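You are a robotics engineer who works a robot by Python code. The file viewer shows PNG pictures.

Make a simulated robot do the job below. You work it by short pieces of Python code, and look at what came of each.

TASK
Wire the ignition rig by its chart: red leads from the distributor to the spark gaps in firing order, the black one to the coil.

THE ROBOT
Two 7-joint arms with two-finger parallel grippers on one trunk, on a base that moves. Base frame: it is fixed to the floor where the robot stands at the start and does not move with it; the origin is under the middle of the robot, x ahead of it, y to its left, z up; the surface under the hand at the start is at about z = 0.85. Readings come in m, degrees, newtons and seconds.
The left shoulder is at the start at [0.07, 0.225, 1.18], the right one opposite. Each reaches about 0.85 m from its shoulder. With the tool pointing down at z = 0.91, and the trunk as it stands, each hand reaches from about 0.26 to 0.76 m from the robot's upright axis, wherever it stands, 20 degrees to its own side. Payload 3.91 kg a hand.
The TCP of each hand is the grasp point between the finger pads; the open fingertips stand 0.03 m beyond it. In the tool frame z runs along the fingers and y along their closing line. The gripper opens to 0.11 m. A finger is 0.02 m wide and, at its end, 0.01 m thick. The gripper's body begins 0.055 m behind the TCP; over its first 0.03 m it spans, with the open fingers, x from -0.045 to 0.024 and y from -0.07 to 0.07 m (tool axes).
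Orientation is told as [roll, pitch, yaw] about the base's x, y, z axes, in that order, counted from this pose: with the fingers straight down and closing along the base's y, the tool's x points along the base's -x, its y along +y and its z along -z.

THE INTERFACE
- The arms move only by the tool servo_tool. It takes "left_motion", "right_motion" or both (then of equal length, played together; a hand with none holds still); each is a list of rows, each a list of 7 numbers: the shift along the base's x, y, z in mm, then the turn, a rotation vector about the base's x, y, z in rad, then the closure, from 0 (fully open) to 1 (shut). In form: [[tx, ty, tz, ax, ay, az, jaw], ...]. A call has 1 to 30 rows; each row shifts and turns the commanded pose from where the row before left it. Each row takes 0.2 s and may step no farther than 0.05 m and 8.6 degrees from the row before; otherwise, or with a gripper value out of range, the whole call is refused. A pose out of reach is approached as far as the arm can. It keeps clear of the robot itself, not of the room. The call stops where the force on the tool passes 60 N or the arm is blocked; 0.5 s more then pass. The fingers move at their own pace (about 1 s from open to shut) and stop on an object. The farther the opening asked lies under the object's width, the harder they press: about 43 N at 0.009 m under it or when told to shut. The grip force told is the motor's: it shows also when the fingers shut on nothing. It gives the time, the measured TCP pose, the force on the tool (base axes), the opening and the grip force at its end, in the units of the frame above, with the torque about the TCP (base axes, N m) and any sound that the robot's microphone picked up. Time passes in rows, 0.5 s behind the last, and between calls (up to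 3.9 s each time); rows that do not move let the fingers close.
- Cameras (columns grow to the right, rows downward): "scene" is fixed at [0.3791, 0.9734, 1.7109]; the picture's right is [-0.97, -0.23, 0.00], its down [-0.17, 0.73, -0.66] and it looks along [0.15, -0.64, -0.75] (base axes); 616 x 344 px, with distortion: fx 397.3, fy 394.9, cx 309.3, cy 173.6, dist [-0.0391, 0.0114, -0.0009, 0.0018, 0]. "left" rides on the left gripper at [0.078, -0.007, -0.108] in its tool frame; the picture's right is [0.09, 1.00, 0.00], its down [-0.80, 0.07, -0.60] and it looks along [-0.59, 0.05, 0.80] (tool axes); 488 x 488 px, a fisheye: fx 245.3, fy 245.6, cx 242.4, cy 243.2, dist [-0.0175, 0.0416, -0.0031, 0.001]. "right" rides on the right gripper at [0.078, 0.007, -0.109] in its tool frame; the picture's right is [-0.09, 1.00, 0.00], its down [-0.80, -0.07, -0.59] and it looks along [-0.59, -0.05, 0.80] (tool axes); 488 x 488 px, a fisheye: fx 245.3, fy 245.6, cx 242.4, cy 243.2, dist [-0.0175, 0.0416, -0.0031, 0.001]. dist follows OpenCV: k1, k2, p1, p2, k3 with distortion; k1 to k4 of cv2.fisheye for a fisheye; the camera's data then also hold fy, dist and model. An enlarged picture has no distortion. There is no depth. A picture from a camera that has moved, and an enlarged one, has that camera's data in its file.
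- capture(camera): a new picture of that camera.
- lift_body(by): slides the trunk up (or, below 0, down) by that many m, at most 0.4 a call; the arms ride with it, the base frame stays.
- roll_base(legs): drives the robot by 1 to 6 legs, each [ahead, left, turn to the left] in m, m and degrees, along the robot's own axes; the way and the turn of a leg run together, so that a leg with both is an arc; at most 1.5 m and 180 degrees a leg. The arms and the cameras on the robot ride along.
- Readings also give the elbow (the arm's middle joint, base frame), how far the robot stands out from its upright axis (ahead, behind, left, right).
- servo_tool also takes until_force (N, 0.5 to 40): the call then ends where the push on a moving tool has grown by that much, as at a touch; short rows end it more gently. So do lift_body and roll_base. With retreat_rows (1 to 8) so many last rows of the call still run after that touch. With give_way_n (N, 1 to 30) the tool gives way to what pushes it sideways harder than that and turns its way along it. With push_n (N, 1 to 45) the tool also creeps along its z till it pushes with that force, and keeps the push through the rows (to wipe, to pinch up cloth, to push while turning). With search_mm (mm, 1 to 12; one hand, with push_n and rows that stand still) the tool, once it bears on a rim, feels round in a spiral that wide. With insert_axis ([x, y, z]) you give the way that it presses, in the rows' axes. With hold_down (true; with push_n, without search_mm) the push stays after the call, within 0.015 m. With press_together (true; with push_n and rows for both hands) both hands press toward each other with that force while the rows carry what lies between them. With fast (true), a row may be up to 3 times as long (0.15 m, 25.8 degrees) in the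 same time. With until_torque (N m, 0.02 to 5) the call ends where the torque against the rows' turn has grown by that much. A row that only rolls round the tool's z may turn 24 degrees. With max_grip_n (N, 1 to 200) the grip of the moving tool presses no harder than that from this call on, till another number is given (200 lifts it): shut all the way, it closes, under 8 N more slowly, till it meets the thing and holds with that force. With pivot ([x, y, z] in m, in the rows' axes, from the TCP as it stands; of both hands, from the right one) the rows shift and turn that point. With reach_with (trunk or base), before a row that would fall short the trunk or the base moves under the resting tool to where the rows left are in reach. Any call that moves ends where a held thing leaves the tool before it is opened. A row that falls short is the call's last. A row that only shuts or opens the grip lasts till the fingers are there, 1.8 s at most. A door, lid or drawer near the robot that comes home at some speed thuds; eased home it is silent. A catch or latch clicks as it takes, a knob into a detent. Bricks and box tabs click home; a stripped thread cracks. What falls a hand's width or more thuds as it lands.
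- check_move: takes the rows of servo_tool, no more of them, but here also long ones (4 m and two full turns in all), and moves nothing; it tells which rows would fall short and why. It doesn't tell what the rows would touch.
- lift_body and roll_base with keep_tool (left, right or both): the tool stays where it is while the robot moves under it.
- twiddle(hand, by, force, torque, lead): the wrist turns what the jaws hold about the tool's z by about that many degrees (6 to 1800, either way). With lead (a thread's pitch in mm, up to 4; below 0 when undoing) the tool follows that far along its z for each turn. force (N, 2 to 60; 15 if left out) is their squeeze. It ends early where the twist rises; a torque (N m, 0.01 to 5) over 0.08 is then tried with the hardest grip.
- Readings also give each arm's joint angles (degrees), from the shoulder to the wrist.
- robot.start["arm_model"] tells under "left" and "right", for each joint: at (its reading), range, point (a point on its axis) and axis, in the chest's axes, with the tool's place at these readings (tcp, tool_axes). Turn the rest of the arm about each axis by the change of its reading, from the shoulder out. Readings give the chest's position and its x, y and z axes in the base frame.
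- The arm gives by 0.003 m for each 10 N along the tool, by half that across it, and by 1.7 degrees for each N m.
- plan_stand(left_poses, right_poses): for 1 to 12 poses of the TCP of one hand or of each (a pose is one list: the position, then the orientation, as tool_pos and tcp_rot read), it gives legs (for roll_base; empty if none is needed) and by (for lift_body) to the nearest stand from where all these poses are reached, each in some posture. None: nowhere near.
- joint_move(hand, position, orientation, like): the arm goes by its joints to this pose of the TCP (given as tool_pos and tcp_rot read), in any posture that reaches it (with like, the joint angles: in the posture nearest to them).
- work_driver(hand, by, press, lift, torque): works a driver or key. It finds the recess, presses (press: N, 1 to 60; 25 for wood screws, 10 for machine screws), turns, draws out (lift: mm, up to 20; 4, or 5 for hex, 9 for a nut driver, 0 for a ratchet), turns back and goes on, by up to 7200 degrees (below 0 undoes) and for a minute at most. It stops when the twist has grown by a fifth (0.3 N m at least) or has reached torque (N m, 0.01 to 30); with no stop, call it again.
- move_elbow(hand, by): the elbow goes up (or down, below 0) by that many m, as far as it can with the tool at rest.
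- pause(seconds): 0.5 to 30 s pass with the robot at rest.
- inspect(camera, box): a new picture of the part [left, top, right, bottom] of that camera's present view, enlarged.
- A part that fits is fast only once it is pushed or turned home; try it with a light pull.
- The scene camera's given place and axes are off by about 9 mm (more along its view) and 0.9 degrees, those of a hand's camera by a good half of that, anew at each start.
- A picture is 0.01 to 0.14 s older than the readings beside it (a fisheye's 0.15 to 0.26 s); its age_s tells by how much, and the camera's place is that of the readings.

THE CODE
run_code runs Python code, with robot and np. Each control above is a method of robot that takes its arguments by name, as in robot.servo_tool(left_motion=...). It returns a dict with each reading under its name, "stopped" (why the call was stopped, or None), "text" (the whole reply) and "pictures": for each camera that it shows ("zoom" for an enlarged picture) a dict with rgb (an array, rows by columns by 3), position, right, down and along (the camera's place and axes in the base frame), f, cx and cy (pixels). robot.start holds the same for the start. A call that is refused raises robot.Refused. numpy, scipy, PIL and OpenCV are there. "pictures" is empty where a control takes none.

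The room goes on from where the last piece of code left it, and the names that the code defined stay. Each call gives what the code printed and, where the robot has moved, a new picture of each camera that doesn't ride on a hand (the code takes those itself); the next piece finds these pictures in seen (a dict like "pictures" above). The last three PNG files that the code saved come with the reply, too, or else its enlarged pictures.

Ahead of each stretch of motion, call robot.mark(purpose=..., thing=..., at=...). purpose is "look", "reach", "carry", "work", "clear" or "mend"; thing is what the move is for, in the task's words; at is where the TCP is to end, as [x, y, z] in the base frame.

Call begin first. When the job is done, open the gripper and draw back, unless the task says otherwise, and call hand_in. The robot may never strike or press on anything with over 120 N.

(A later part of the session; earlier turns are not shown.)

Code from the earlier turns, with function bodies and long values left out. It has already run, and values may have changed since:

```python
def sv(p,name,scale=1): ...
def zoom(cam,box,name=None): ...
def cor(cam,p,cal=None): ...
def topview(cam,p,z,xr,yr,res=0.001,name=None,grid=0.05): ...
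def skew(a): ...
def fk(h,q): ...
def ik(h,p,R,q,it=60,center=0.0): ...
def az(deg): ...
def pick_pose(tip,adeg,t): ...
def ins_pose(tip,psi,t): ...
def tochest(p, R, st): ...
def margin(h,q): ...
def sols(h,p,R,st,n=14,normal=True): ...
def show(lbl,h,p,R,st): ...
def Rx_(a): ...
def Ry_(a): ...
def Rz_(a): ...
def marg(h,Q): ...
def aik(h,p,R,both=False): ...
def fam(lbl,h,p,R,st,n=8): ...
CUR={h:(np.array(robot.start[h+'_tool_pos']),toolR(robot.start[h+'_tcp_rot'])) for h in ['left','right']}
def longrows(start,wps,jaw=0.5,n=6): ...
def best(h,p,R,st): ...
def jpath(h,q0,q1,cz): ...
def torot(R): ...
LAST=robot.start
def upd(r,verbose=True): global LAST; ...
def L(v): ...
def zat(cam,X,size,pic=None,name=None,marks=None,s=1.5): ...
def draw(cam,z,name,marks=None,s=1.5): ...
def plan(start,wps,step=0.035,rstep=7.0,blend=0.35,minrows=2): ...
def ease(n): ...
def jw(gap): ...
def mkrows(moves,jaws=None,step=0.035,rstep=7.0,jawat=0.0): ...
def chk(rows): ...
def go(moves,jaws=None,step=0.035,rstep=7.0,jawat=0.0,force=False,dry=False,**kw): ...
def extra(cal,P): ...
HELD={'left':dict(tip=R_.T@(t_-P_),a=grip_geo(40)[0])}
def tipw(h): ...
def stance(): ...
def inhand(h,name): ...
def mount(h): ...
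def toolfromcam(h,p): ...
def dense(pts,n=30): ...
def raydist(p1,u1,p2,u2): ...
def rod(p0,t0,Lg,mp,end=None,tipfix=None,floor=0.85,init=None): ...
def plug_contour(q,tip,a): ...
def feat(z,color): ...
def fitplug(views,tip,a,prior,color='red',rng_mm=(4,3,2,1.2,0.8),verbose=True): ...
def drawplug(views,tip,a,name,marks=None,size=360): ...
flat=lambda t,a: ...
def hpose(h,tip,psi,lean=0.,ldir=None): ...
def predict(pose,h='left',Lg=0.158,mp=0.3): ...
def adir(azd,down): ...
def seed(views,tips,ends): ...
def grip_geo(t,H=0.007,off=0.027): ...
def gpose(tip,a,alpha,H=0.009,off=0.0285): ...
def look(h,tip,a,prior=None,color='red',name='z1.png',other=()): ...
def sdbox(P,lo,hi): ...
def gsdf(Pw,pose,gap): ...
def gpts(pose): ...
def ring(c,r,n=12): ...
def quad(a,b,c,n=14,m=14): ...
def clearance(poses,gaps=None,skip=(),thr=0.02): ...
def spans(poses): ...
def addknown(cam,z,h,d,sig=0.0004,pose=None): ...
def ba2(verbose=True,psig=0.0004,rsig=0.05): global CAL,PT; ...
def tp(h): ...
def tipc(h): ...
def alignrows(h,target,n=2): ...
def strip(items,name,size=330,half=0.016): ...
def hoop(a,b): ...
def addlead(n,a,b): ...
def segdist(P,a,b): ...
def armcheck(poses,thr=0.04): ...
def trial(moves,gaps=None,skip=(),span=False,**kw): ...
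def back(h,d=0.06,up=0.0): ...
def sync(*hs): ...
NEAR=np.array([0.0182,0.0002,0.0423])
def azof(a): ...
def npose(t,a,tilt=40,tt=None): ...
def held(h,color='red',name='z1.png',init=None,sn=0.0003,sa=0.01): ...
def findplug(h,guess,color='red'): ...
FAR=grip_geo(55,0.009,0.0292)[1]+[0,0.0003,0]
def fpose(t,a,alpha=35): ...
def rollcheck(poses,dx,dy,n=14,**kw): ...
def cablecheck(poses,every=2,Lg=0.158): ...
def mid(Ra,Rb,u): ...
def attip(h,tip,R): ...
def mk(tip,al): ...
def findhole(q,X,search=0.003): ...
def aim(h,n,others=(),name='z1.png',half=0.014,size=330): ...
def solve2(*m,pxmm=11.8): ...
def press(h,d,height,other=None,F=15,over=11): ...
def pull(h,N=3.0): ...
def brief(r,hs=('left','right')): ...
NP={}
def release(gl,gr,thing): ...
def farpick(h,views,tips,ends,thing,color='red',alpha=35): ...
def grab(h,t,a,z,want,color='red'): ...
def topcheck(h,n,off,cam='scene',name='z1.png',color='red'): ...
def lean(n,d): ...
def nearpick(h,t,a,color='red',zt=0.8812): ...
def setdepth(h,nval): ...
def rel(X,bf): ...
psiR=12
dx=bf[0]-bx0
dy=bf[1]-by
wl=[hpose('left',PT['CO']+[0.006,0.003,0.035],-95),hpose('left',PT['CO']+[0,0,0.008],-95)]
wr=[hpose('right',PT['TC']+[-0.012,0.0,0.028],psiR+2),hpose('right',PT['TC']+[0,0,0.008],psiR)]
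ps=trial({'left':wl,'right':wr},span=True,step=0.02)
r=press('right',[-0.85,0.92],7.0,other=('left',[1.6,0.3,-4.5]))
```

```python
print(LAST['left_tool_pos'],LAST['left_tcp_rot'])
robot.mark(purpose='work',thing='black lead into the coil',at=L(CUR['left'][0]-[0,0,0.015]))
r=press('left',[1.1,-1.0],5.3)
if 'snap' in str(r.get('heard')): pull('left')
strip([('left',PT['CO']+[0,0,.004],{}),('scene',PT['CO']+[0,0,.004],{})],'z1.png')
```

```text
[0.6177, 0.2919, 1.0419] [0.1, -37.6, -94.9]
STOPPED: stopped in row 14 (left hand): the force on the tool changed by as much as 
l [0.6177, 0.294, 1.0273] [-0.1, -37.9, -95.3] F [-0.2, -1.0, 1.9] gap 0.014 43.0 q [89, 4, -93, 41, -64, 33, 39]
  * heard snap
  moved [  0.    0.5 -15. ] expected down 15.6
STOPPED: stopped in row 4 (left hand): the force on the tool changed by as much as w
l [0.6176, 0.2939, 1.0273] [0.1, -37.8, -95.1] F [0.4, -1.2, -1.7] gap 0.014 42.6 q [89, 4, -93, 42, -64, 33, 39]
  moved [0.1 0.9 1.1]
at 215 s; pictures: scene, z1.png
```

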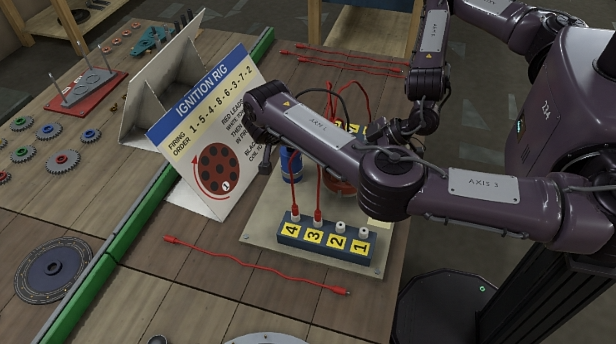

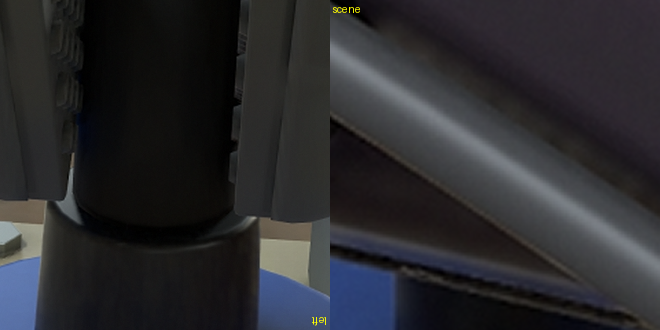

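```python
addlead('K','TC','CO')
sync(); bx0,by=stance()[:2]; t,a=NP['E']; bf=(-0.005,-0.315)
Rpick=pick_pose([0,0,0],175,40)[1]
wl=[back('left',0.06),(np.array([0.615,0.47,1.15]),CUR['left'][1]),(np.array([0.49,0.56,1.11]),mid(CUR['left'][1],Rpick,0.15)),(np.array([0.365,0.54,1.05]),mid(CUR['left'][1],Rpick,0.42))]
wr=[back('right',0.055),(np.array([0.355,0.22,1.06]),hpose('right',[0,0,0],50,12)[1])]
ps=trial({'left':wl,'right':wr},gaps=dict(left=0.03,right=0.028))
clearance({h:v[3:] for h,v in ps.items()},gaps=dict(left=0.03,right=0.03),thr=0.03)
def legcheck(fin,legs,thr=0.04):
    o=np.zeros(3); rp={h:[] for h in fin}
    for l in legs:
        d=np.array([l[0],l[1],0])
        for u in np.linspace(0,1,max(3,int(np.linalg.norm(d)/0.02))):
            for h in fin: rp[h].append((fin[h][0]+o+d*u,fin[h][1]))
        o=o+d
    clearance(rp,thr=thr); return rp
legs=[[-0.02,-0.50,0],[bf[0]-bx0+0.02,bf[1]-by+0.5,0]]
legcheck({'left':wl[-1],'right':wr[-1]},legs);
legs=[[bf[0]-bx0,bf[1]-by,0]]
legcheck({'left':wl[-1],'right':wr[-1]},legs);
print(chk(mkrows({'right':wr+[gpose(rel([0.70,t[1]-0.20,0.98],bf),adir(-8,30),35)],'left':wl+[npose(rel(t+[0,0,0.07],bf),a),npose(rel(t,bf),a)]})[0]))
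```

```text
right hand would fall short: row 8, 10, 11, 12, 14, 16 (row 8: joint 4 at its end (1 is at the shoulder); short by 0.004 m and 2.0 degrees; the last pose is in reach with the trunk moved by 0.05 m; with reach_with the robot looks for a place from which the rows are in reach)
  clear(n=18): l-hoop4 2 body@4; r-plugTC 5 tip@0; r-TC 6 tip@0; l-plugCO 6 tip@0; l-CO 8 tip@0; r-relTC 8 tip@0; l-relCO 9 tip@1; r-hoopK 12 finger@0; r-plugT3 12 tip@0; r-T3 13 tip@0; l-hoopK 13 motor@0; r-T5 13 tip@0; r-relT3 13 finger@0; r-plugT4 13 tip@0; r-T7 14 tip@0; r-hoop3 15 finger@0; r-T1 18 tip@1; r-plugT6 18 tip@0; r-relT4 18 tip@0; b-hands 111 @0
  arms: b-arms 203@0 {'l': [106, 58, -101, 118, -81, 24, 94], 'r': [23, 57, -14, 144, -84, -16, 99]}
  clear(n=15): l-hoop4 2 body@1; r-relTC 20 tip@0; r-hoopK 20 tip@0; r-plugTC 22 tip@0; r-relT3 26 tip@0; r-hoop3 27 tip@0; r-plugT3 28 tip@0; r-T7 28 tip@0; r-T1 28 tip@0; r-T2 29 tip@0; b-hands 167 @0
  clear(n=33): l-hoop6 14 body@21; l-hoopK 23 body@14; b-hands 240 @1
  clear(n=33): l-hoop6 -1 body@22; l-hoopK 8 body@14; l-hoop3 32 body@14; l-hoop4 36 body@12; b-hands 240 @3
right hand would fall short: row 5, 6, 7 (row 5: joint 4, 5 at its end (1 is at the shoulder); short by 0.008 m and 3.0 degrees; another posture of the arm reaches the last pose; with reach_with the robot looks for a place from which the rows are in reach)
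at 215 s; pictures: scene
```

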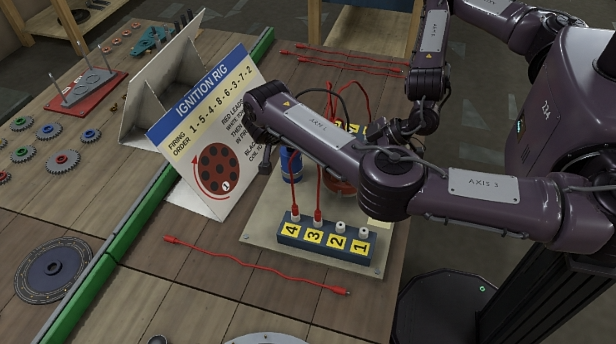

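```python
wl=[back('left',0.04),(np.array([0.645,0.36,1.125]),CUR['left'][1]),(np.array([0.61,0.48,1.17]),CUR['left'][1]),(np.array([0.49,0.56,1.12]),mid(CUR['left'][1],Rpick,0.15)),(np.array([0.38,0.55,1.06]),mid(CUR['left'][1],Rpick,0.38))]
wr=[back('right',0.045),(np.array([0.385,0.27,1.055]),hpose('right',[0,0,0],45,15)[1])]
ps=trial({'left':wl,'right':wr},gaps=dict(left=0.03,right=0.028))
clearance({h:v[3:] for h,v in ps.items()},gaps=dict(left=0.03,right=0.03),thr=0.025)
legs=[[-0.06,-0.06,0],[0,-0.46,0],[bf[0]-bx0+0.06,bf[1]-by+0.52,0]]
legcheck({'left':wl[-1],'right':wr[-1]},legs);
print(chk(mkrows({'right':wr+[gpose(rel([0.70,t[1]-0.20,0.98],bf),adir(-8,30),35)],'left':wl+[npose(rel(t+[0,0,0.07],bf),a),npose(rel(t,bf),a)]})[0]))
```

```text
every row is in reach
  clear(n=18): r-plugTC 5 tip@0; r-TC 6 tip@0; l-plugCO 6 tip@0; l-CO 8 tip@0; r-relTC 8 tip@0; l-relCO 9 tip@1; r-hoopK 12 finger@0; r-plugT3 12 tip@0; r-T3 13 tip@0; l-hoopK 13 motor@0; r-T5 13 tip@0; r-relT3 13 finger@0; r-plugT4 13 tip@0; r-T7 14 tip@1; r-hoop3 15 finger@0; l-hoop4 15 body@2; r-T1 18 tip@1; r-plugT6 18 tip@0; r-relT4 18 tip@0; b-hands 111 @0
  arms: b-arms 203@0 {'l': [108, 59, -103, 116, -80, 26, 87], 'r': [92, 59, -90, 138, -60, -17, 120]}
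  clear(n=15): r-relTC 16 tip@0; r-hoopK 17 tip@0; r-plugTC 18 tip@0; r-relT3 23 tip@0; l-hoop4 23 body@0; r-plugT3 24 tip@0; r-hoop3 24 tip@0; b-hands 177 @0
  clear(n=35): b-hands 197 @2
every row is in reach
at 215 s; pictures: scene
```

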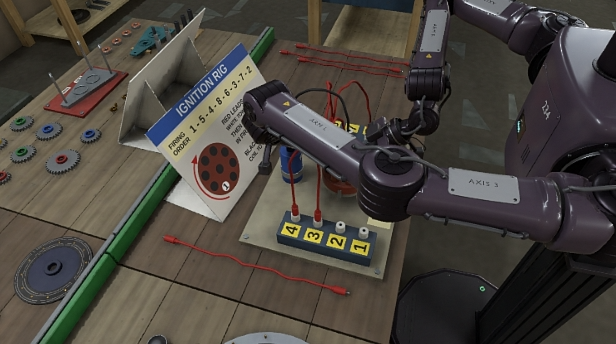

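```python
release(0.03,0.028,'black lead')
wl[0]=back('left',0.04); wr[0]=back('right',0.045)
r=go({'left':wl,'right':wr},{'left':jw(0.034),'right':jw(0.036)},jawat=0.5)
sync(); legcheck(CUR,legs)
zoom('scene',[250,60,430,220],'z1.png')
robot.mark(purpose='reach',thing='red lead for gap 7, near plug',at=L(npose(t,a)[0]))
r=upd(robot.roll_base(legs=legs[:2])); print(stance())
PL_=robot.capture(camera='left')['pictures']['left']; PR_=robot.capture(camera='right')['pictures']['right']
sv(PL_,'z2.png',2); sv(PR_,'z3.png',2); print(PL_['position'],PR_['position'])
```

```text
l [0.6184, 0.2931, 1.0274] [0.1, -37.7, -95.1] F [-0.3, -0.1, 0.1] gap 0.0299 0.0 q [89, 4, -93, 41, -64, 33, 39]
r [0.445, 0.2763, 0.9977] [0.4, -49.8, 12.2] F [0.0, 0.1, -0.1] gap 0.0281 0.1 q [94, 41, -112, 131, -52, -58, 153]
  * left_mean force [-0.38, -0.23, -0.65]
  * right_mean force [-0.29, 0.13, -0.4]
l [0.3817, 0.5504, 1.0579] [-15.4, -8.9, -59.2] F [-0.7, 0.2, 1.0] gap 0.0342 0.0 q [119, 59, -115, 119, -74, 28, 90]
r [0.3838, 0.271, 1.0562] [-0.1, -35.2, 45.0] F [-0.1, 0.6, -0.1] gap 0.0359 0.1 q [103, 59, -102, 140, -56, -16, 123]
  err l [ 1.7  0.4 -2.1] [ 0.3 -0.2  0.4]
  err r [-1.2  1.   1.2] [ 0.  -0.1 -0.1]
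  clear(n=35): b-hands 194 @2
l [0.321, 0.0277, 1.0569] [-15.4, -8.9, -59.6] F [0.1, -0.1, 0.2] gap 0.0342 0.1 q [119, 59, -115, 119, -74, 28, 90]
r [0.3228, -0.2515, 1.0561] [-0.1, -35.2, 44.6] F [-0.3, 0.1, 0.1] gap 0.0359 0.1 q [103, 59, -102, 140, -56, -16, 123]
(-0.0744, -0.1621, -0.4, 1.2674)
[0.2938 0.1186 1.1506] [ 0.2287 -0.3351  1.0992]
at 224 s; pictures: scene, z1.png, z2.png, z3.png
```

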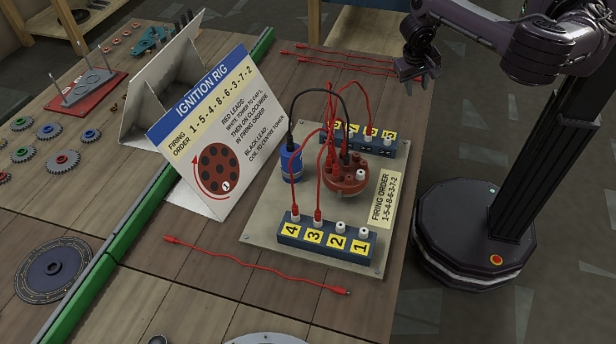

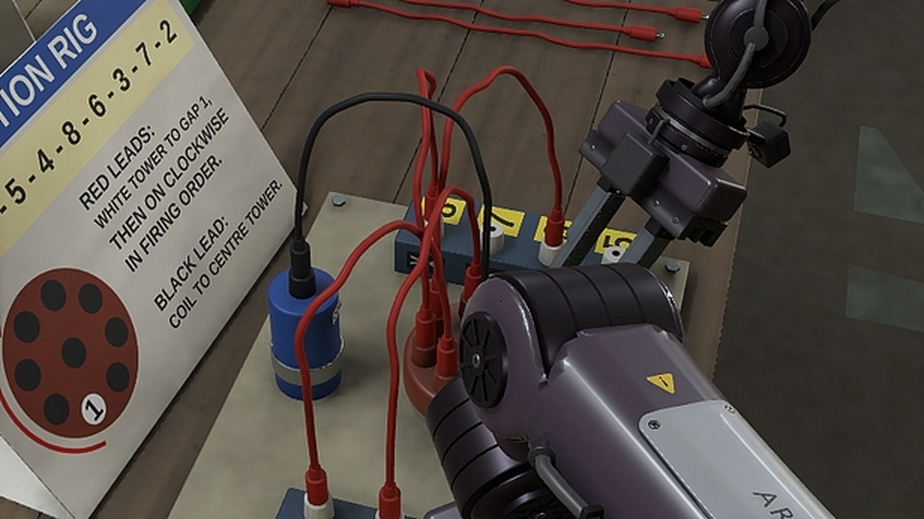

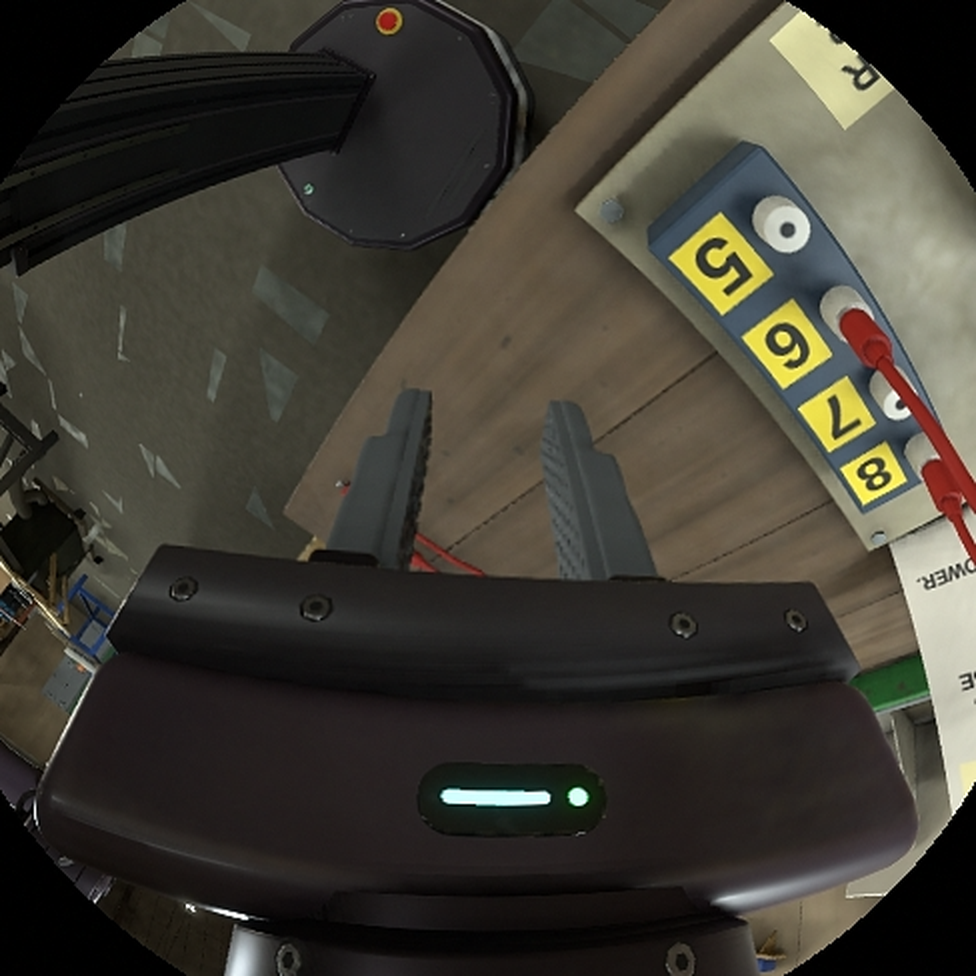

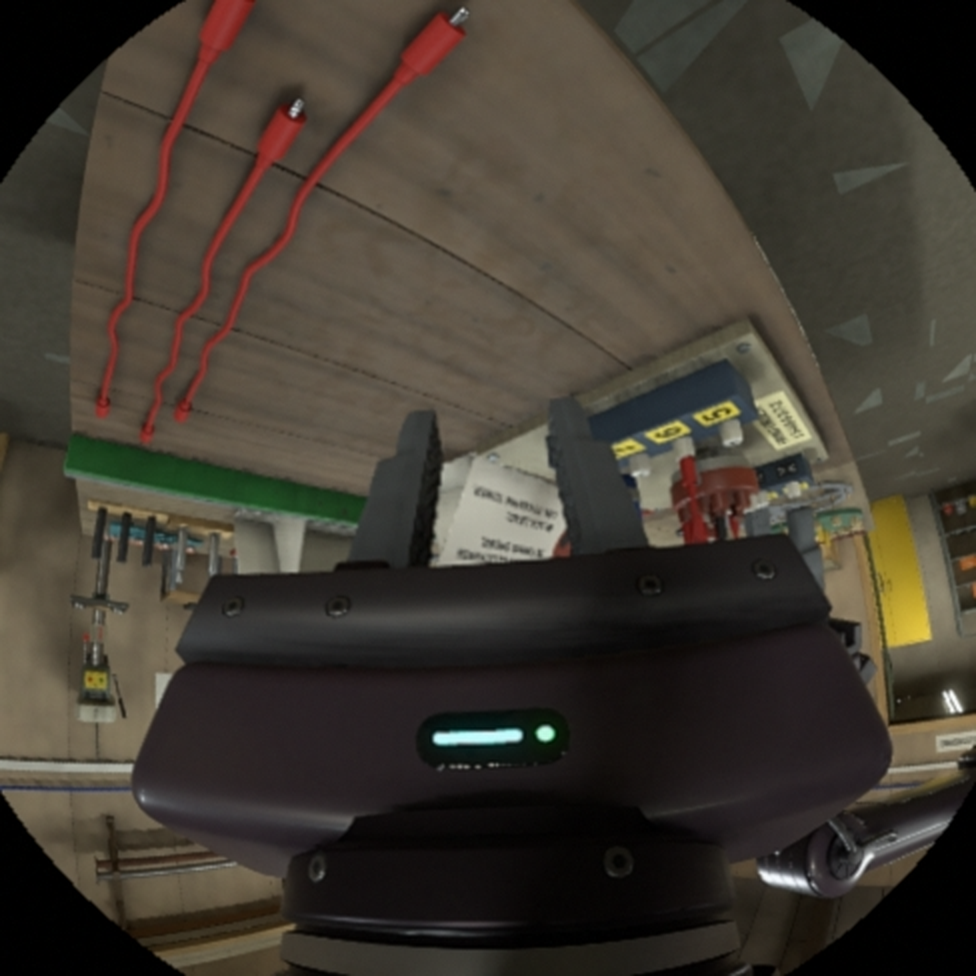

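```python
bf=(-0.03,-0.30); s_=stance()
r=upd(robot.roll_base(legs=[[bf[0]-s_[0],bf[1]-s_[1],0]])); print(stance(),r['clock'])
sync(); wl=[npose(t+[0,0,0.07],a)]; wr=[gpose([0.67,t[1]-0.19,0.98],adir(-8,30),35)]
ps=trial({'left':wl,'right':wr},gaps=dict(left=0.036,right=0.036))
sv(robot.capture(camera='right')['pictures']['right'],'z3.png',1.5)
```

```text
l [0.3654, -0.11, 1.0584] [-15.4, -9.0, -59.6] F [-0.3, -0.2, 0.7] gap 0.0342 0.2 q [119, 59, -115, 119, -74, 28, 90]
r [0.3657, -0.3898, 1.0551] [0.0, -35.2, 44.6] F [0.0, 0.5, -0.1] gap 0.0359 0.0 q [103, 59, -102, 140, -56, -16, 123]
(-0.0315, -0.3014, -0.5, 1.2672) 225.9
  every row is in reach
  clear(n=22): b-hands 120 @21
  arms: b-arms 92@21 {'l': [96, 3, -118, 79, -79, 49, 156], 'r': [106, 21, -121, 70, -57, 1, -31]}
at 226 s; pictures: scene, z3.png
```

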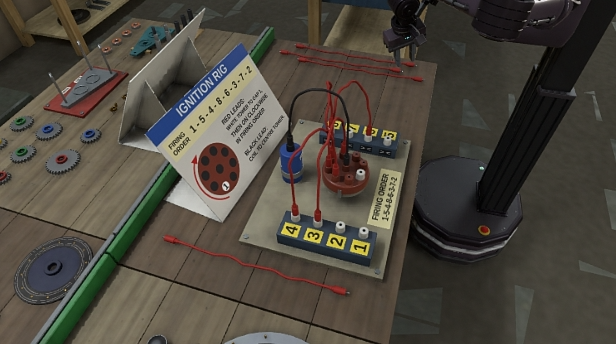

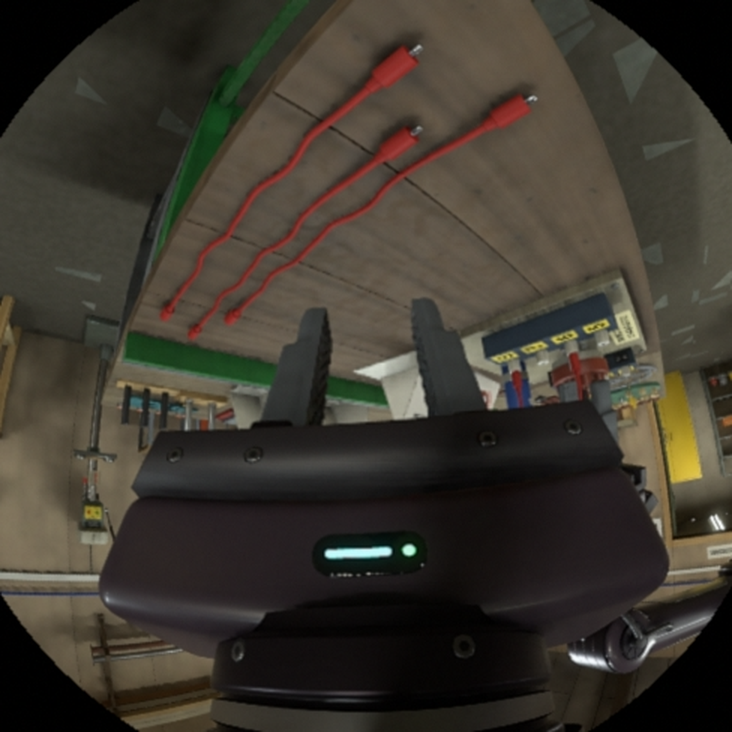

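```python
r=go({'left':wl,'right':wr})
t,a,z=look('left',t,a,flat,name='z2.png')
t,a,z=nearpick('left',t,a)
```

```text
l [0.3204, -0.2921, 0.9497] [0.0, 39.9, -4.4] F [-0.6, -0.2, 0.7] gap 0.0342 0.2 q [98, 3, -121, 83, -74, 50, 160]
r [0.6398, -0.4742, 1.0148] [0.0, 24.9, 172.1] F [0.3, -0.5, -0.5] gap 0.0359 0.1 q [109, 21, -126, 75, -54, 3, -26]
  err l [ 2.9  1.5 -0. ] [-0.  -0.1  0. ]
  err r [-0.5  1.8 -1.4] [0.  0.1 0.1]
fit n 43 rms 0.58 tip [ 0.277  -0.29    0.8587] az 176.4 down 0.1
  in tool: tip [-25.1  -1.3  97.7] a [ 0.766 -0.014  0.642] | by cam: tip [-23.2   1.   97.2] alpha 50.0
  dz by camera -68.7 by reading -68.5
l [0.3148, -0.2901, 0.8801] [0.3, 40.2, -3.3] F [0.3, 0.5, 0.9] gap 0.0342 0.0 q [90, 1, -124, 77, -70, 45, 159]
  err l [-3.3  2.7  0.6] [0.2 0.2 0.1]
fit n 43 rms 0.51 tip [ 0.2763 -0.2897  0.8585] az 176.6 down -0.0
  in tool: tip [15.4 -2.  41.3] a [ 0.764 -0.001  0.645] | by cam: tip [16.3 -0.5 42.2] alpha 49.8
at 233 s; pictures: scene, z2.png, z1.png
```

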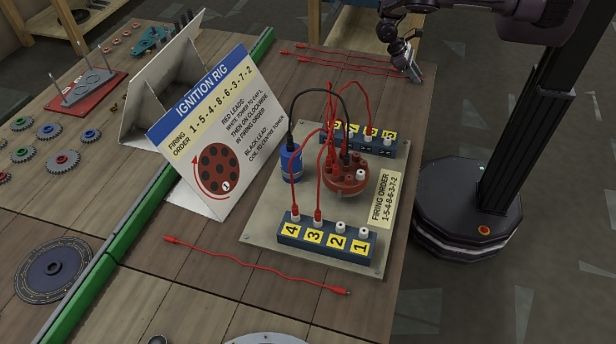

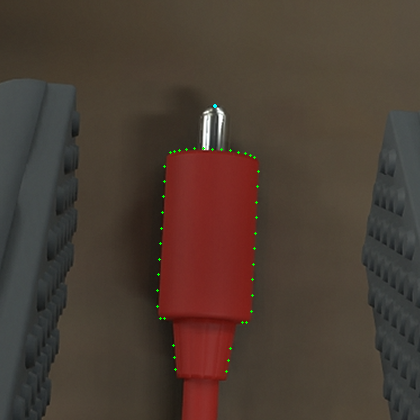

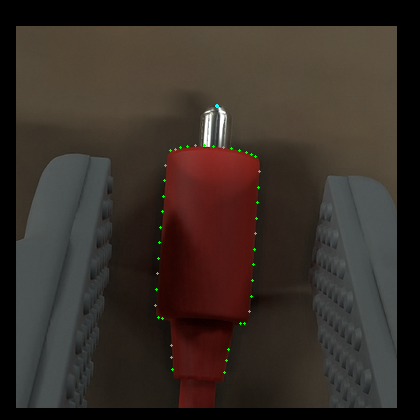

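```python
grab('left',t,a,z,NEAR+[0.0003,0,0.0003]); setdepth('left',-20.3)
sync(); p0,R0_=CUR['left']; yl=t[1]; bx0=stance()[0]
wl=[(p0+[0.003,0,0.04],R0_),hpose('left',[bx0+0.352,yl+0.01,0.953],-33,15,2)]; predict(wl[-1])
wr=[gpose([bx0+0.70,yl-0.008,0.854+0.10],adir(-3,30),35)]
ps=trial({'left':wl,'right':wr})
robot.mark(purpose='carry',thing='red lead for gap 7',at=L(wl[-1][0]))
r=go({'left':wl,'right':wr})
d2,d1=findplug('right',np.array([bx0+0.715,yl-0.015,0.865]))
```

```text
before: tip [16.3 -0.5 42.2] trim [ 1.9 -0.8 -0. ]
l [0.3171, -0.2908, 0.8814] [0.3, 40.2, -3.3] F [-0.2, -1.0, 0.1] gap 0.0141 43.3 q [90, 1, -125, 76, -70, 46, 158]
left held: tip [18.3  0.3 43.7] alpha 49.7 side 0.1
  held tip [18.8  0.3 42.5]
   -> free tip [ 0.68  -0.267  0.852] down 41 top 1.049
  every row is in reach
  clear(n=16): l-table 0 @0; b-hands 113 @4
  arms: b-arms 90@3 {'l': [94, 47, -111, 142, -46, -39, 141], 'r': [95, -5, -113, 48, -62, -2, -32]}
l [0.312, -0.2671, 1.0007] [-10.8, -37.1, -25.3] F [-0.8, -1.0, 0.3] gap 0.0141 42.6 q [90, 48, -106, 144, -50, -41, 142]
r [0.6397, -0.2962, 0.992] [0.3, 25.2, 177.0] F [-0.5, -0.2, -0.1] gap 0.0359 0.1 q [101, -5, -122, 54, -58, 5, -23]
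  err l [-2.7  1.3  3. ] [-0.1 -0.2  0.2]
  err r [ 1.1 -0.1  1.8] [-0.3 -0.2 -0.1]
at 238 s; pictures: scene, z1.png, z2.png, z3.png
```

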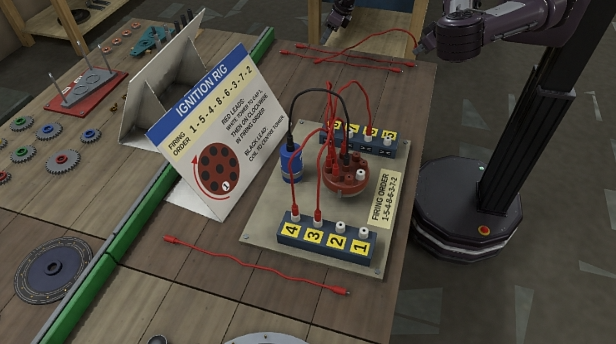

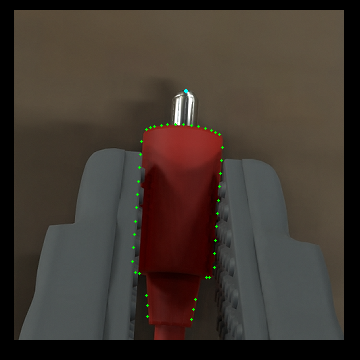

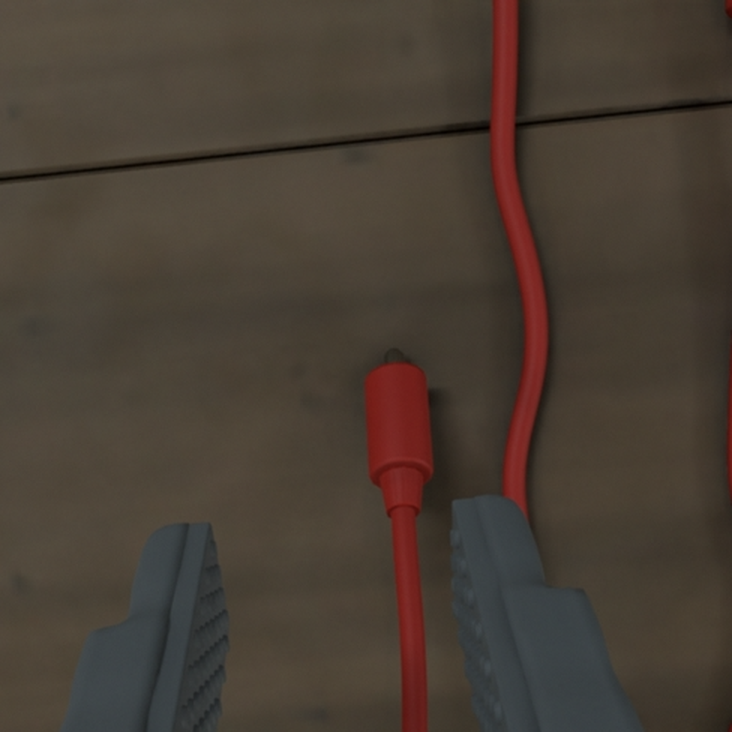

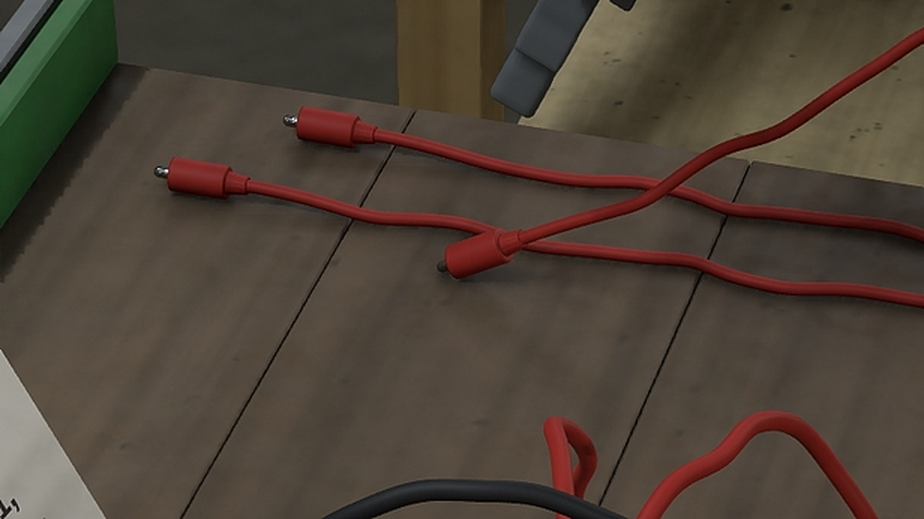

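```python
def farpick(h,views,tips,ends,thing,color='red',alpha=35,gap=0.036,own=False):
    t,a=seed(views,tips,ends); t,a=fitplug(views,t,a,lambda t,a:[0.],color)
    if own: t,a=fitplug(views[1:],t,a,lambda t,a:[(t[2]-0.8525)/0.0007],color)
    sync(); p,R=fpose(t,a,alpha); w=[(p-R[:,2]*0.045,R),(p,R)]
    ps=trial({h:w},gaps={h:gap})
    robot.mark(purpose='reach',thing=thing,at=L(p))
    r=go({h:w},{h:jw(gap)},step=0.025)
    return look(h,t,a,color=color)
t,a,z=farpick('right',[cor('scene',d1),cor('right',d2)],[(438,268),(394,351)],[(521,238),(402,512)],'red lead for gap 7, far plug',gap=0.031)
```

```text
fit n 80 rms 0.56 tip [ 0.6983 -0.3164  0.8526] az -5.0 down 29.5
  every row is in reach
  clear(n=6): r-table 7 @5; b-hands 189 @2
  arms: b-arms 119@5 {'r': [80, -16, -127, 19, -51, 8, -36]}
r [0.6652, -0.3126, 0.8885] [-0.2, 25.5, 175.0] F [-0.3, 0.4, 0.7] gap 0.0309 0.2 q [84, -11, -124, 32, -51, 2, -32]
  err r [-2.4  0.8 -0.4] [ 0.2 -0.   0.1]
fit n 43 rms 0.58 tip [ 0.6974 -0.3147  0.8533] az -5.7 down 29.3
  in tool: tip [14.  -0.5 45.7] a [0.576 0.014 0.817] | by cam: tip [13.2  0.1 45.6] alpha 35.1
at 240 s; pictures: scene, z1.png
```

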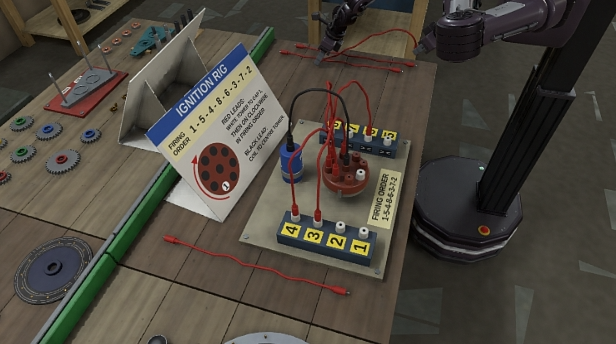

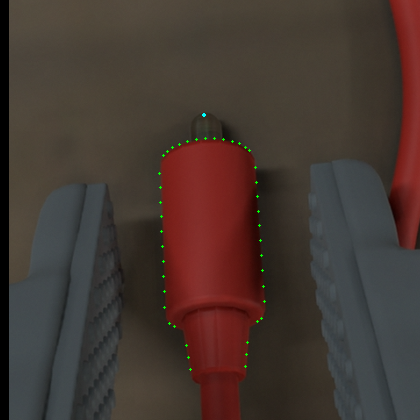

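```python
grab('right',t,a,z,FAR)
sync(); pr,Rr=CUR['right']; tr=pr+Rr@HELD['right']['tip']; bx0,by=stance()[:2]
for psi in(-20,-10,0,10,20):
    print(psi,end=''); clearance({'left':[hpose('left',PT['T7']+[0,0,z_],psi) for z_ in(-0.01,0.01,0.04)]},gaps=dict(left=0.026),skip=('T7',),thr=0.016)
for psi in(70,80,90):
    print(psi,end=''); clearance({'right':[hpose('right',PT['G7']+[0,0,z_],psi) for z_ in(-0.01,0.01,0.04,0.07)]},gaps=dict(right=0.028),skip=('G7',),thr=0.02)
sh=lambda s:' | '.join(l[:5]+l[l.find('('):][:62] if 'short' in l else 'ok' for l in s.split('\n'))
for bf in [(-0.08,-0.09),(-0.08,-0.13),(-0.05,-0.13)]:
    fl=hpose('left',rel([0.382,0.21,1.02],bf),-8); fr=hpose('right',rel([0.49,0.045,1.015],bf),82)
    wr=[attip('right',tr+[-0.02,0,0.05],mid(Rr,fr[1],0.08)),fr]; wl=[hpose('left',[bx0+0.44,by+0.10,0.985],-25,5,0),fl]
    el=[hpose('left',rel(PT['T7']+[-0.015,0,0.04],bf),0),hpose('left',rel(PT['T7']-[0,0,0.015],bf),0)]; er=[hpose('right',rel(PT['G7']+[0,-0.012,0.06],bf),85),hpose('right',rel(PT['G7']-[0,0,0.015],bf),85)]
    print(bf,sh(chk(mkrows({'left':wl,'right':wr})[0])),'::',sh(chk(mkrows({'left':wl+el,'right':wr+er})[0])))
```

```text
before: tip [13.2  0.1 45.6] trim [ 0.1  0.2 -0.1]
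r [0.6649, -0.3127, 0.8884] [-0.1, 25.5, 175.1] F [0.1, -0.5, 0.6] gap 0.0144 43.0 q [84, -11, -124, 32, -51, 2, -32]
  * left_mean force [-0.09, -0.1, -0.24]
  * right_mean force [0.14, -0.23, 0.02]
right held: tip [13.   0.5 45.9] alpha 35.2 side 0.3
-20  clear(n=3): l-plugTC 14 tip@0; l-hoopK 14 finger@2; l-relTC 14 finger@0; l-T2 14 tip@0; l-TC 15 tip@0; l-plugT3 15 tip@0; b-hands 481 @1
-10  clear(n=3): l-T2 12 tip@0; l-plugTC 12 tip@0; b-hands 468 @1
0  clear(n=3): l-T2 10 tip@0; l-plugTC 12 tip@0; b-hands 457 @1
10  clear(n=3): l-T2 7 tip@0; l-plugTC 13 tip@0; b-hands 446 @1
20  clear(n=3): l-T2 5 tip@0; l-plugT3 14 tip@0; b-hands 438 @0
70  clear(n=4): r-hoop6 1 body@0; r-plugG6 15 finger@0; r-relG6 18 finger@0; b-hands 158 @3
80  clear(n=4): r-hoop6 6 motor@2; r-plugG6 18 finger@0; b-hands 168 @0
90  clear(n=4): r-hoop6 12 motor@1; r-hoop8 16 body@0; r-plugG8 19 finger@0; b-hands 181 @0
(-0.08, -0.09) ok :: ok
(-0.08, -0.13) ok :: ok
(-0.05, -0.13) ok :: ok
at 241 s; pictures: scene, z1.png
```

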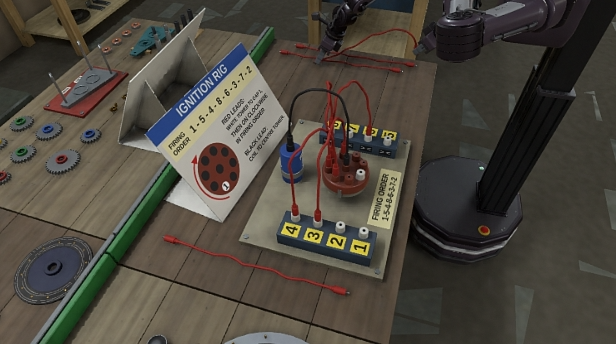

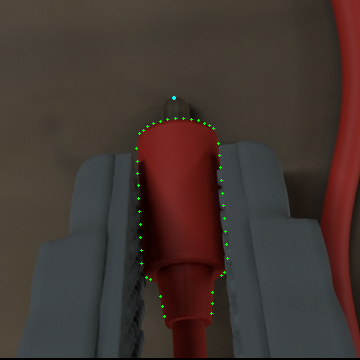

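```python
bf=(-0.07,-0.10); dx=bf[0]-bx0; dy=bf[1]-by
fl=hpose('left',rel([0.375,0.20,1.02],bf),-12); fr=hpose('right',rel([0.49,0.05,1.015],bf),88)
wr=[attip('right',tr+[-0.02,0,0.05],mid(Rr,fr[1],0.08)),fr]; wl=[hpose('left',[bx0+0.43,by+0.10,0.985],-25,5,0),fl]
ps=trial({'left':wl,'right':wr},span=True); cablecheck(ps)
legs=[[dx,dy,0]]
rp=legcheck({'left':fl,'right':fr},legs,0.03); cablecheck(rp,1)
el=[hpose('left',PT['T7']+[-0.022,-0.003,0.05],-10),hpose('left',PT['T7']+[0,0,0.008],-10)]; er=[hpose('right',PT['G7']+[0,-0.015,0.07],90),hpose('right',PT['G7']+[0,0,0.008],90)]
sv_=dict(CUR); CUR.update({h:rp[h][-1] for h in rp}); ps2=mkrows({'left':el,'right':er},step=0.02)[1]; clearance(ps2); cablecheck(ps2,1); spans(ps2); CUR.update(sv_)
```

```text
every row is in reach
  clear(n=18): r-table 7 @0; b-hands 146 @17
  arms: b-arms 123@0 {'l': [83, 108, -94, 142, -32, -21, 99], 'r': [82, 3, -73, 59, -71, 4, 55]}
  span [0.35 0.31 0.26 0.23 0.21 0.2  0.19 0.19 0.19]
  cable: right -8@6
  clear(n=10): l-hoop6 24 tip@4; b-hands 146 @1
  cable: right 11@9
  clear(n=9): r-hoop6 13 motor@8; r-hoop8 18 body@8; l-plugTC 19 tip@8; b-hands 91 @8
  cable: hoop6 19@8; right 0@8
  span [0.19 0.17 0.15 0.14 0.13]
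at 241 s; pictures: scene
```

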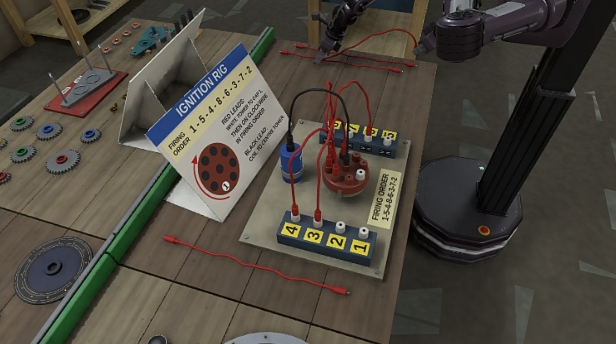

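```python
robot.mark(purpose='carry',thing='red lead to tower 7 and gap 7',at=L(el[-1][0]))
r=go({'left':wl,'right':wr})
assert np.linalg.norm(CUR['right'][0]-fr[0])<0.012 and np.linalg.norm(CUR['left'][0]-fl[0])<0.012
r=upd(robot.roll_base(legs=legs)); print(stance())
sync(); ps=trial({'left':el,'right':er},span=True,step=0.02); cablecheck(ps)
zoom('scene',[260,20,440,190],'z1.png');
```

```text
l [0.3929, 0.0029, 1.0602] [-0.5, -49.8, -11.4] F [0.0, 0.1, -0.6] gap 0.0141 43.0 q [-25, 44, 39, 142, -71, -29, 87]
r [0.5294, -0.1648, 1.0609] [-0.3, -35.1, 88.4] F [-0.5, 0.5, 0.0] gap 0.0144 42.9 q [85, 5, -77, 64, -68, 8, 59]
  err l [-0.7  0.2 -1.6] [-0.3 -0.   0.2]
  err r [1.3 2.3 0.8] [-0.1  0.1  0.2]
l [0.3563, 0.2003, 1.0609] [-0.5, -49.8, -11.4] F [0.7, 0.2, -0.6] gap 0.0141 42.9 q [-25, 44, 39, 142, -71, -29, 88]
r [0.4918, 0.0321, 1.0607] [-0.5, -34.9, 88.4] F [-0.8, 0.1, 0.1] gap 0.0144 42.8 q [85, 5, -77, 63, -68, 8, 59]
(-0.065, -0.1039, -0.4, 1.2672)
  every row is in reach
  clear(n=9): r-hoop6 13 motor@8; r-hoop8 18 body@8; l-plugTC 19 tip@8; b-hands 91 @8
  arms: b-arms 172@8 {'l': [-19, 51, 24, 123, -54, -29, 74], 'r': [81, -10, -88, 45, -58, 12, 55]}
  span [0.19 0.17 0.15 0.14 0.13]
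  cable: hoop6 19@8; right 0@8
at 248 s; pictures: scene, z1.png
```

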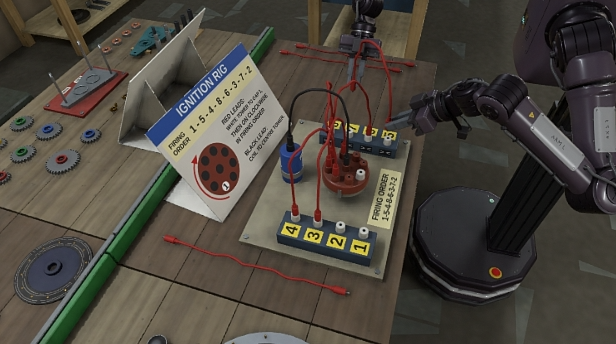

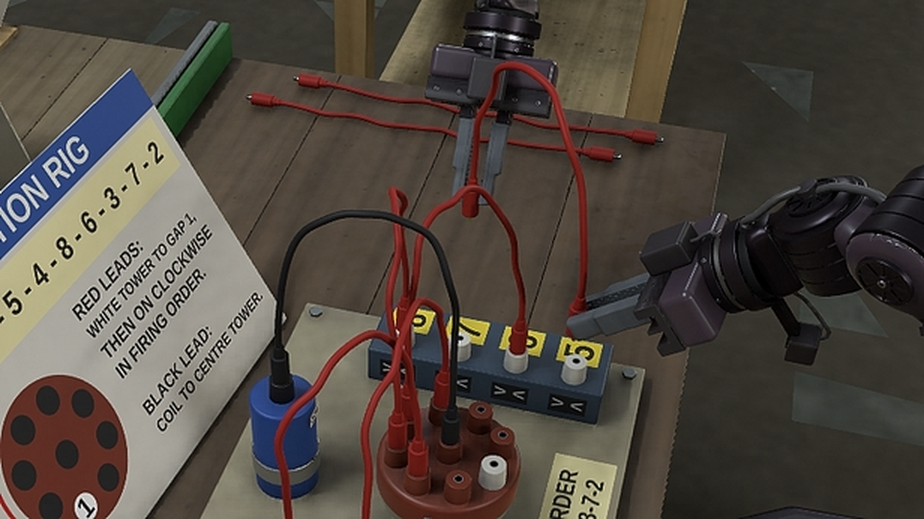

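```python
r=go({'left':el,'right':er},step=0.02)
oL=aim('left','T7',('right','scene'),'z1.png'); oR=aim('right','G7',('left','scene'),'z2.png')
zoom('scene',[270,50,420,195],'z3.png');
```

```text
l [0.4256, 0.2474, 1.0152] [-0.4, -49.9, -9.7] F [-0.2, 0.9, 0.6] gap 0.0141 42.7 q [-18, 47, 27, 124, -58, -30, 72]
r [0.4827, 0.1012, 0.985] [-0.7, -35.0, 90.6] F [0.6, 1.1, -0.3] gap 0.0144 43.5 q [79, -8, -83, 48, -60, 7, 53]
  err l [ 0.6  3.  -0.9] [-0.2 -0.1 -0. ]
  err r [-0.7 -0.8  0.8] [-0.2 -0.2  0.2]
left pin-T7 (mm): [-0.1  1.2  9.4] score 0.91 shift of socket [-0.4  0.6 -1.2] tilt [ 0.2 -0.2]
right pin-G7 (mm): [-0.8  0.9  9. ] score 0.88 shift of socket [ 1.1 -0.3 -0.3] tilt [ 0.3 -0.2]
at 251 s; pictures: scene, z1.png, z2.png, z3.png
```

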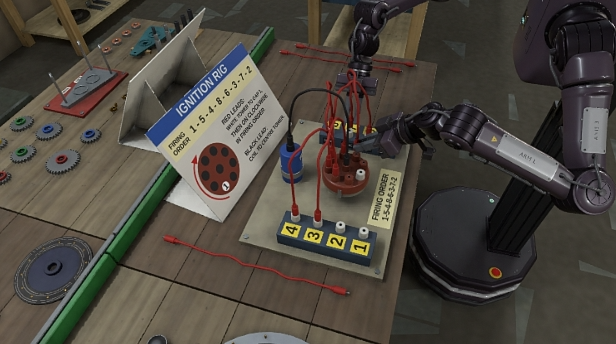

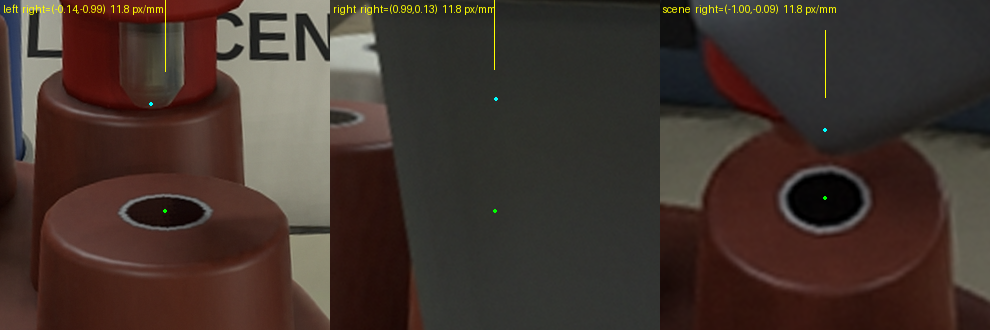

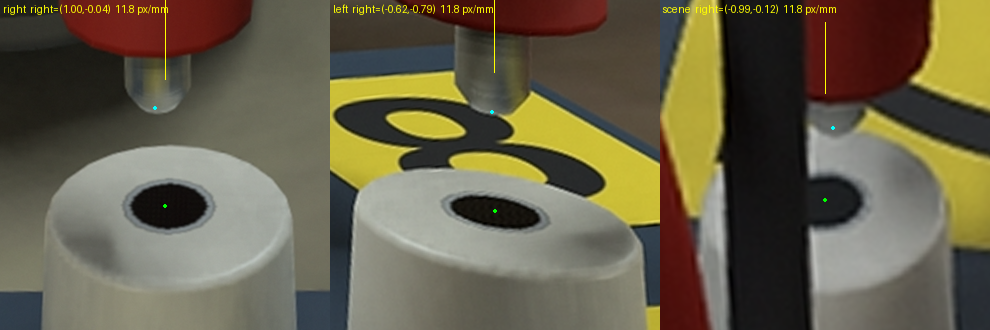

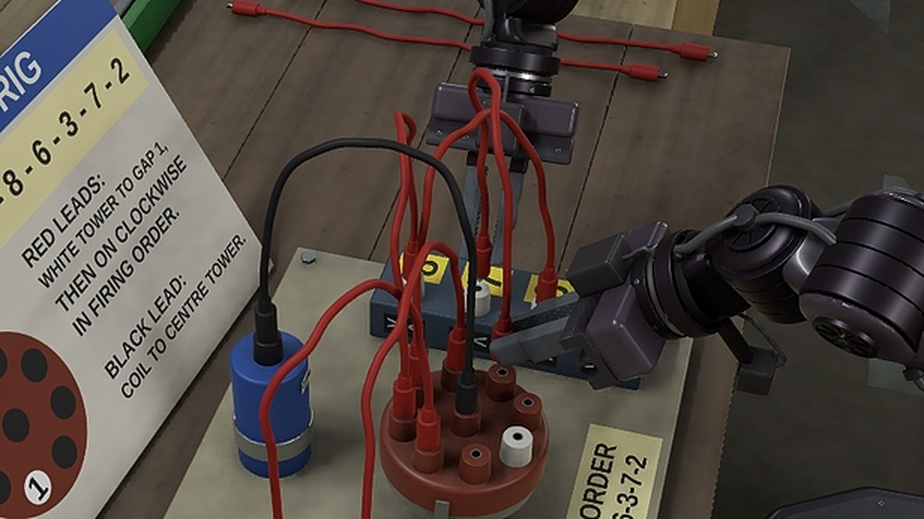

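```python
topcheck('left','T7',oL[0])
```

```text
score 0.91 [-0.1 -0.   0.1]
at 251 s; pictures: z1.png
```

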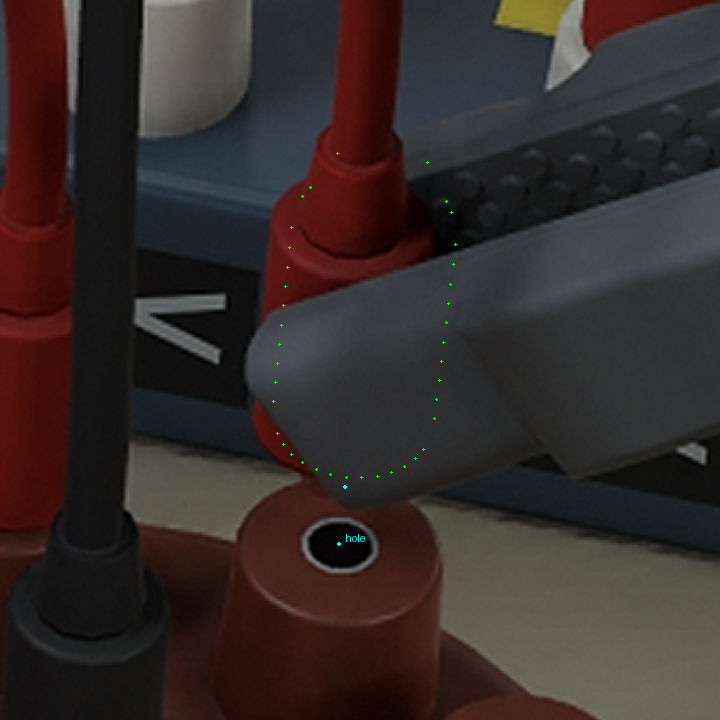

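```python
robot.mark(purpose='work',thing='red lead into tower 7',at=L(CUR['left'][0]-[0,0,0.019]))
r=press('left',[2.1,0.85],8.7,other=('right',[0.95,-1.1,-4.0]))
if 'snap' in str(r.get('heard')): pull('left')
strip([('left',PT['T7']+[0,0,.004],{}),('scene',PT['T7']+[0,0,.004],{})],'z1.png')
oR=aim('right','G7',('left','scene'),'z2.png')
```

```text
STOPPED: stopped in row 14 (left hand): the force on the tool changed by as much as 
l [0.4223, 0.2469, 0.9963] [-0.4, -50.6, -9.5] F [-0.9, -0.4, 3.7] gap 0.0141 42.6 q [-20, 44, 26, 123, -53, -31, 67]
  * heard snap
  moved [  0.2  -1.9 -18. ] expected down 19.0
STOPPED: stopped in row 3 (left hand): the force on the tool changed by as much as w
l [0.4227, 0.2465, 0.9967] [0.1, -49.9, -9.8] F [0.6, 1.0, -1.1] gap 0.0141 43.2 q [-20, 44, 25, 123, -54, -31, 68]
  moved [-0.8 -1.   0.2]
right pin-G7 (mm): [ 0.5 -0.6  5.5] score 0.89 shift of socket [ 0.8 -0.9 -1.3] tilt [ 0.2 -0.1]
at 256 s; pictures: scene, z1.png, z2.png
```

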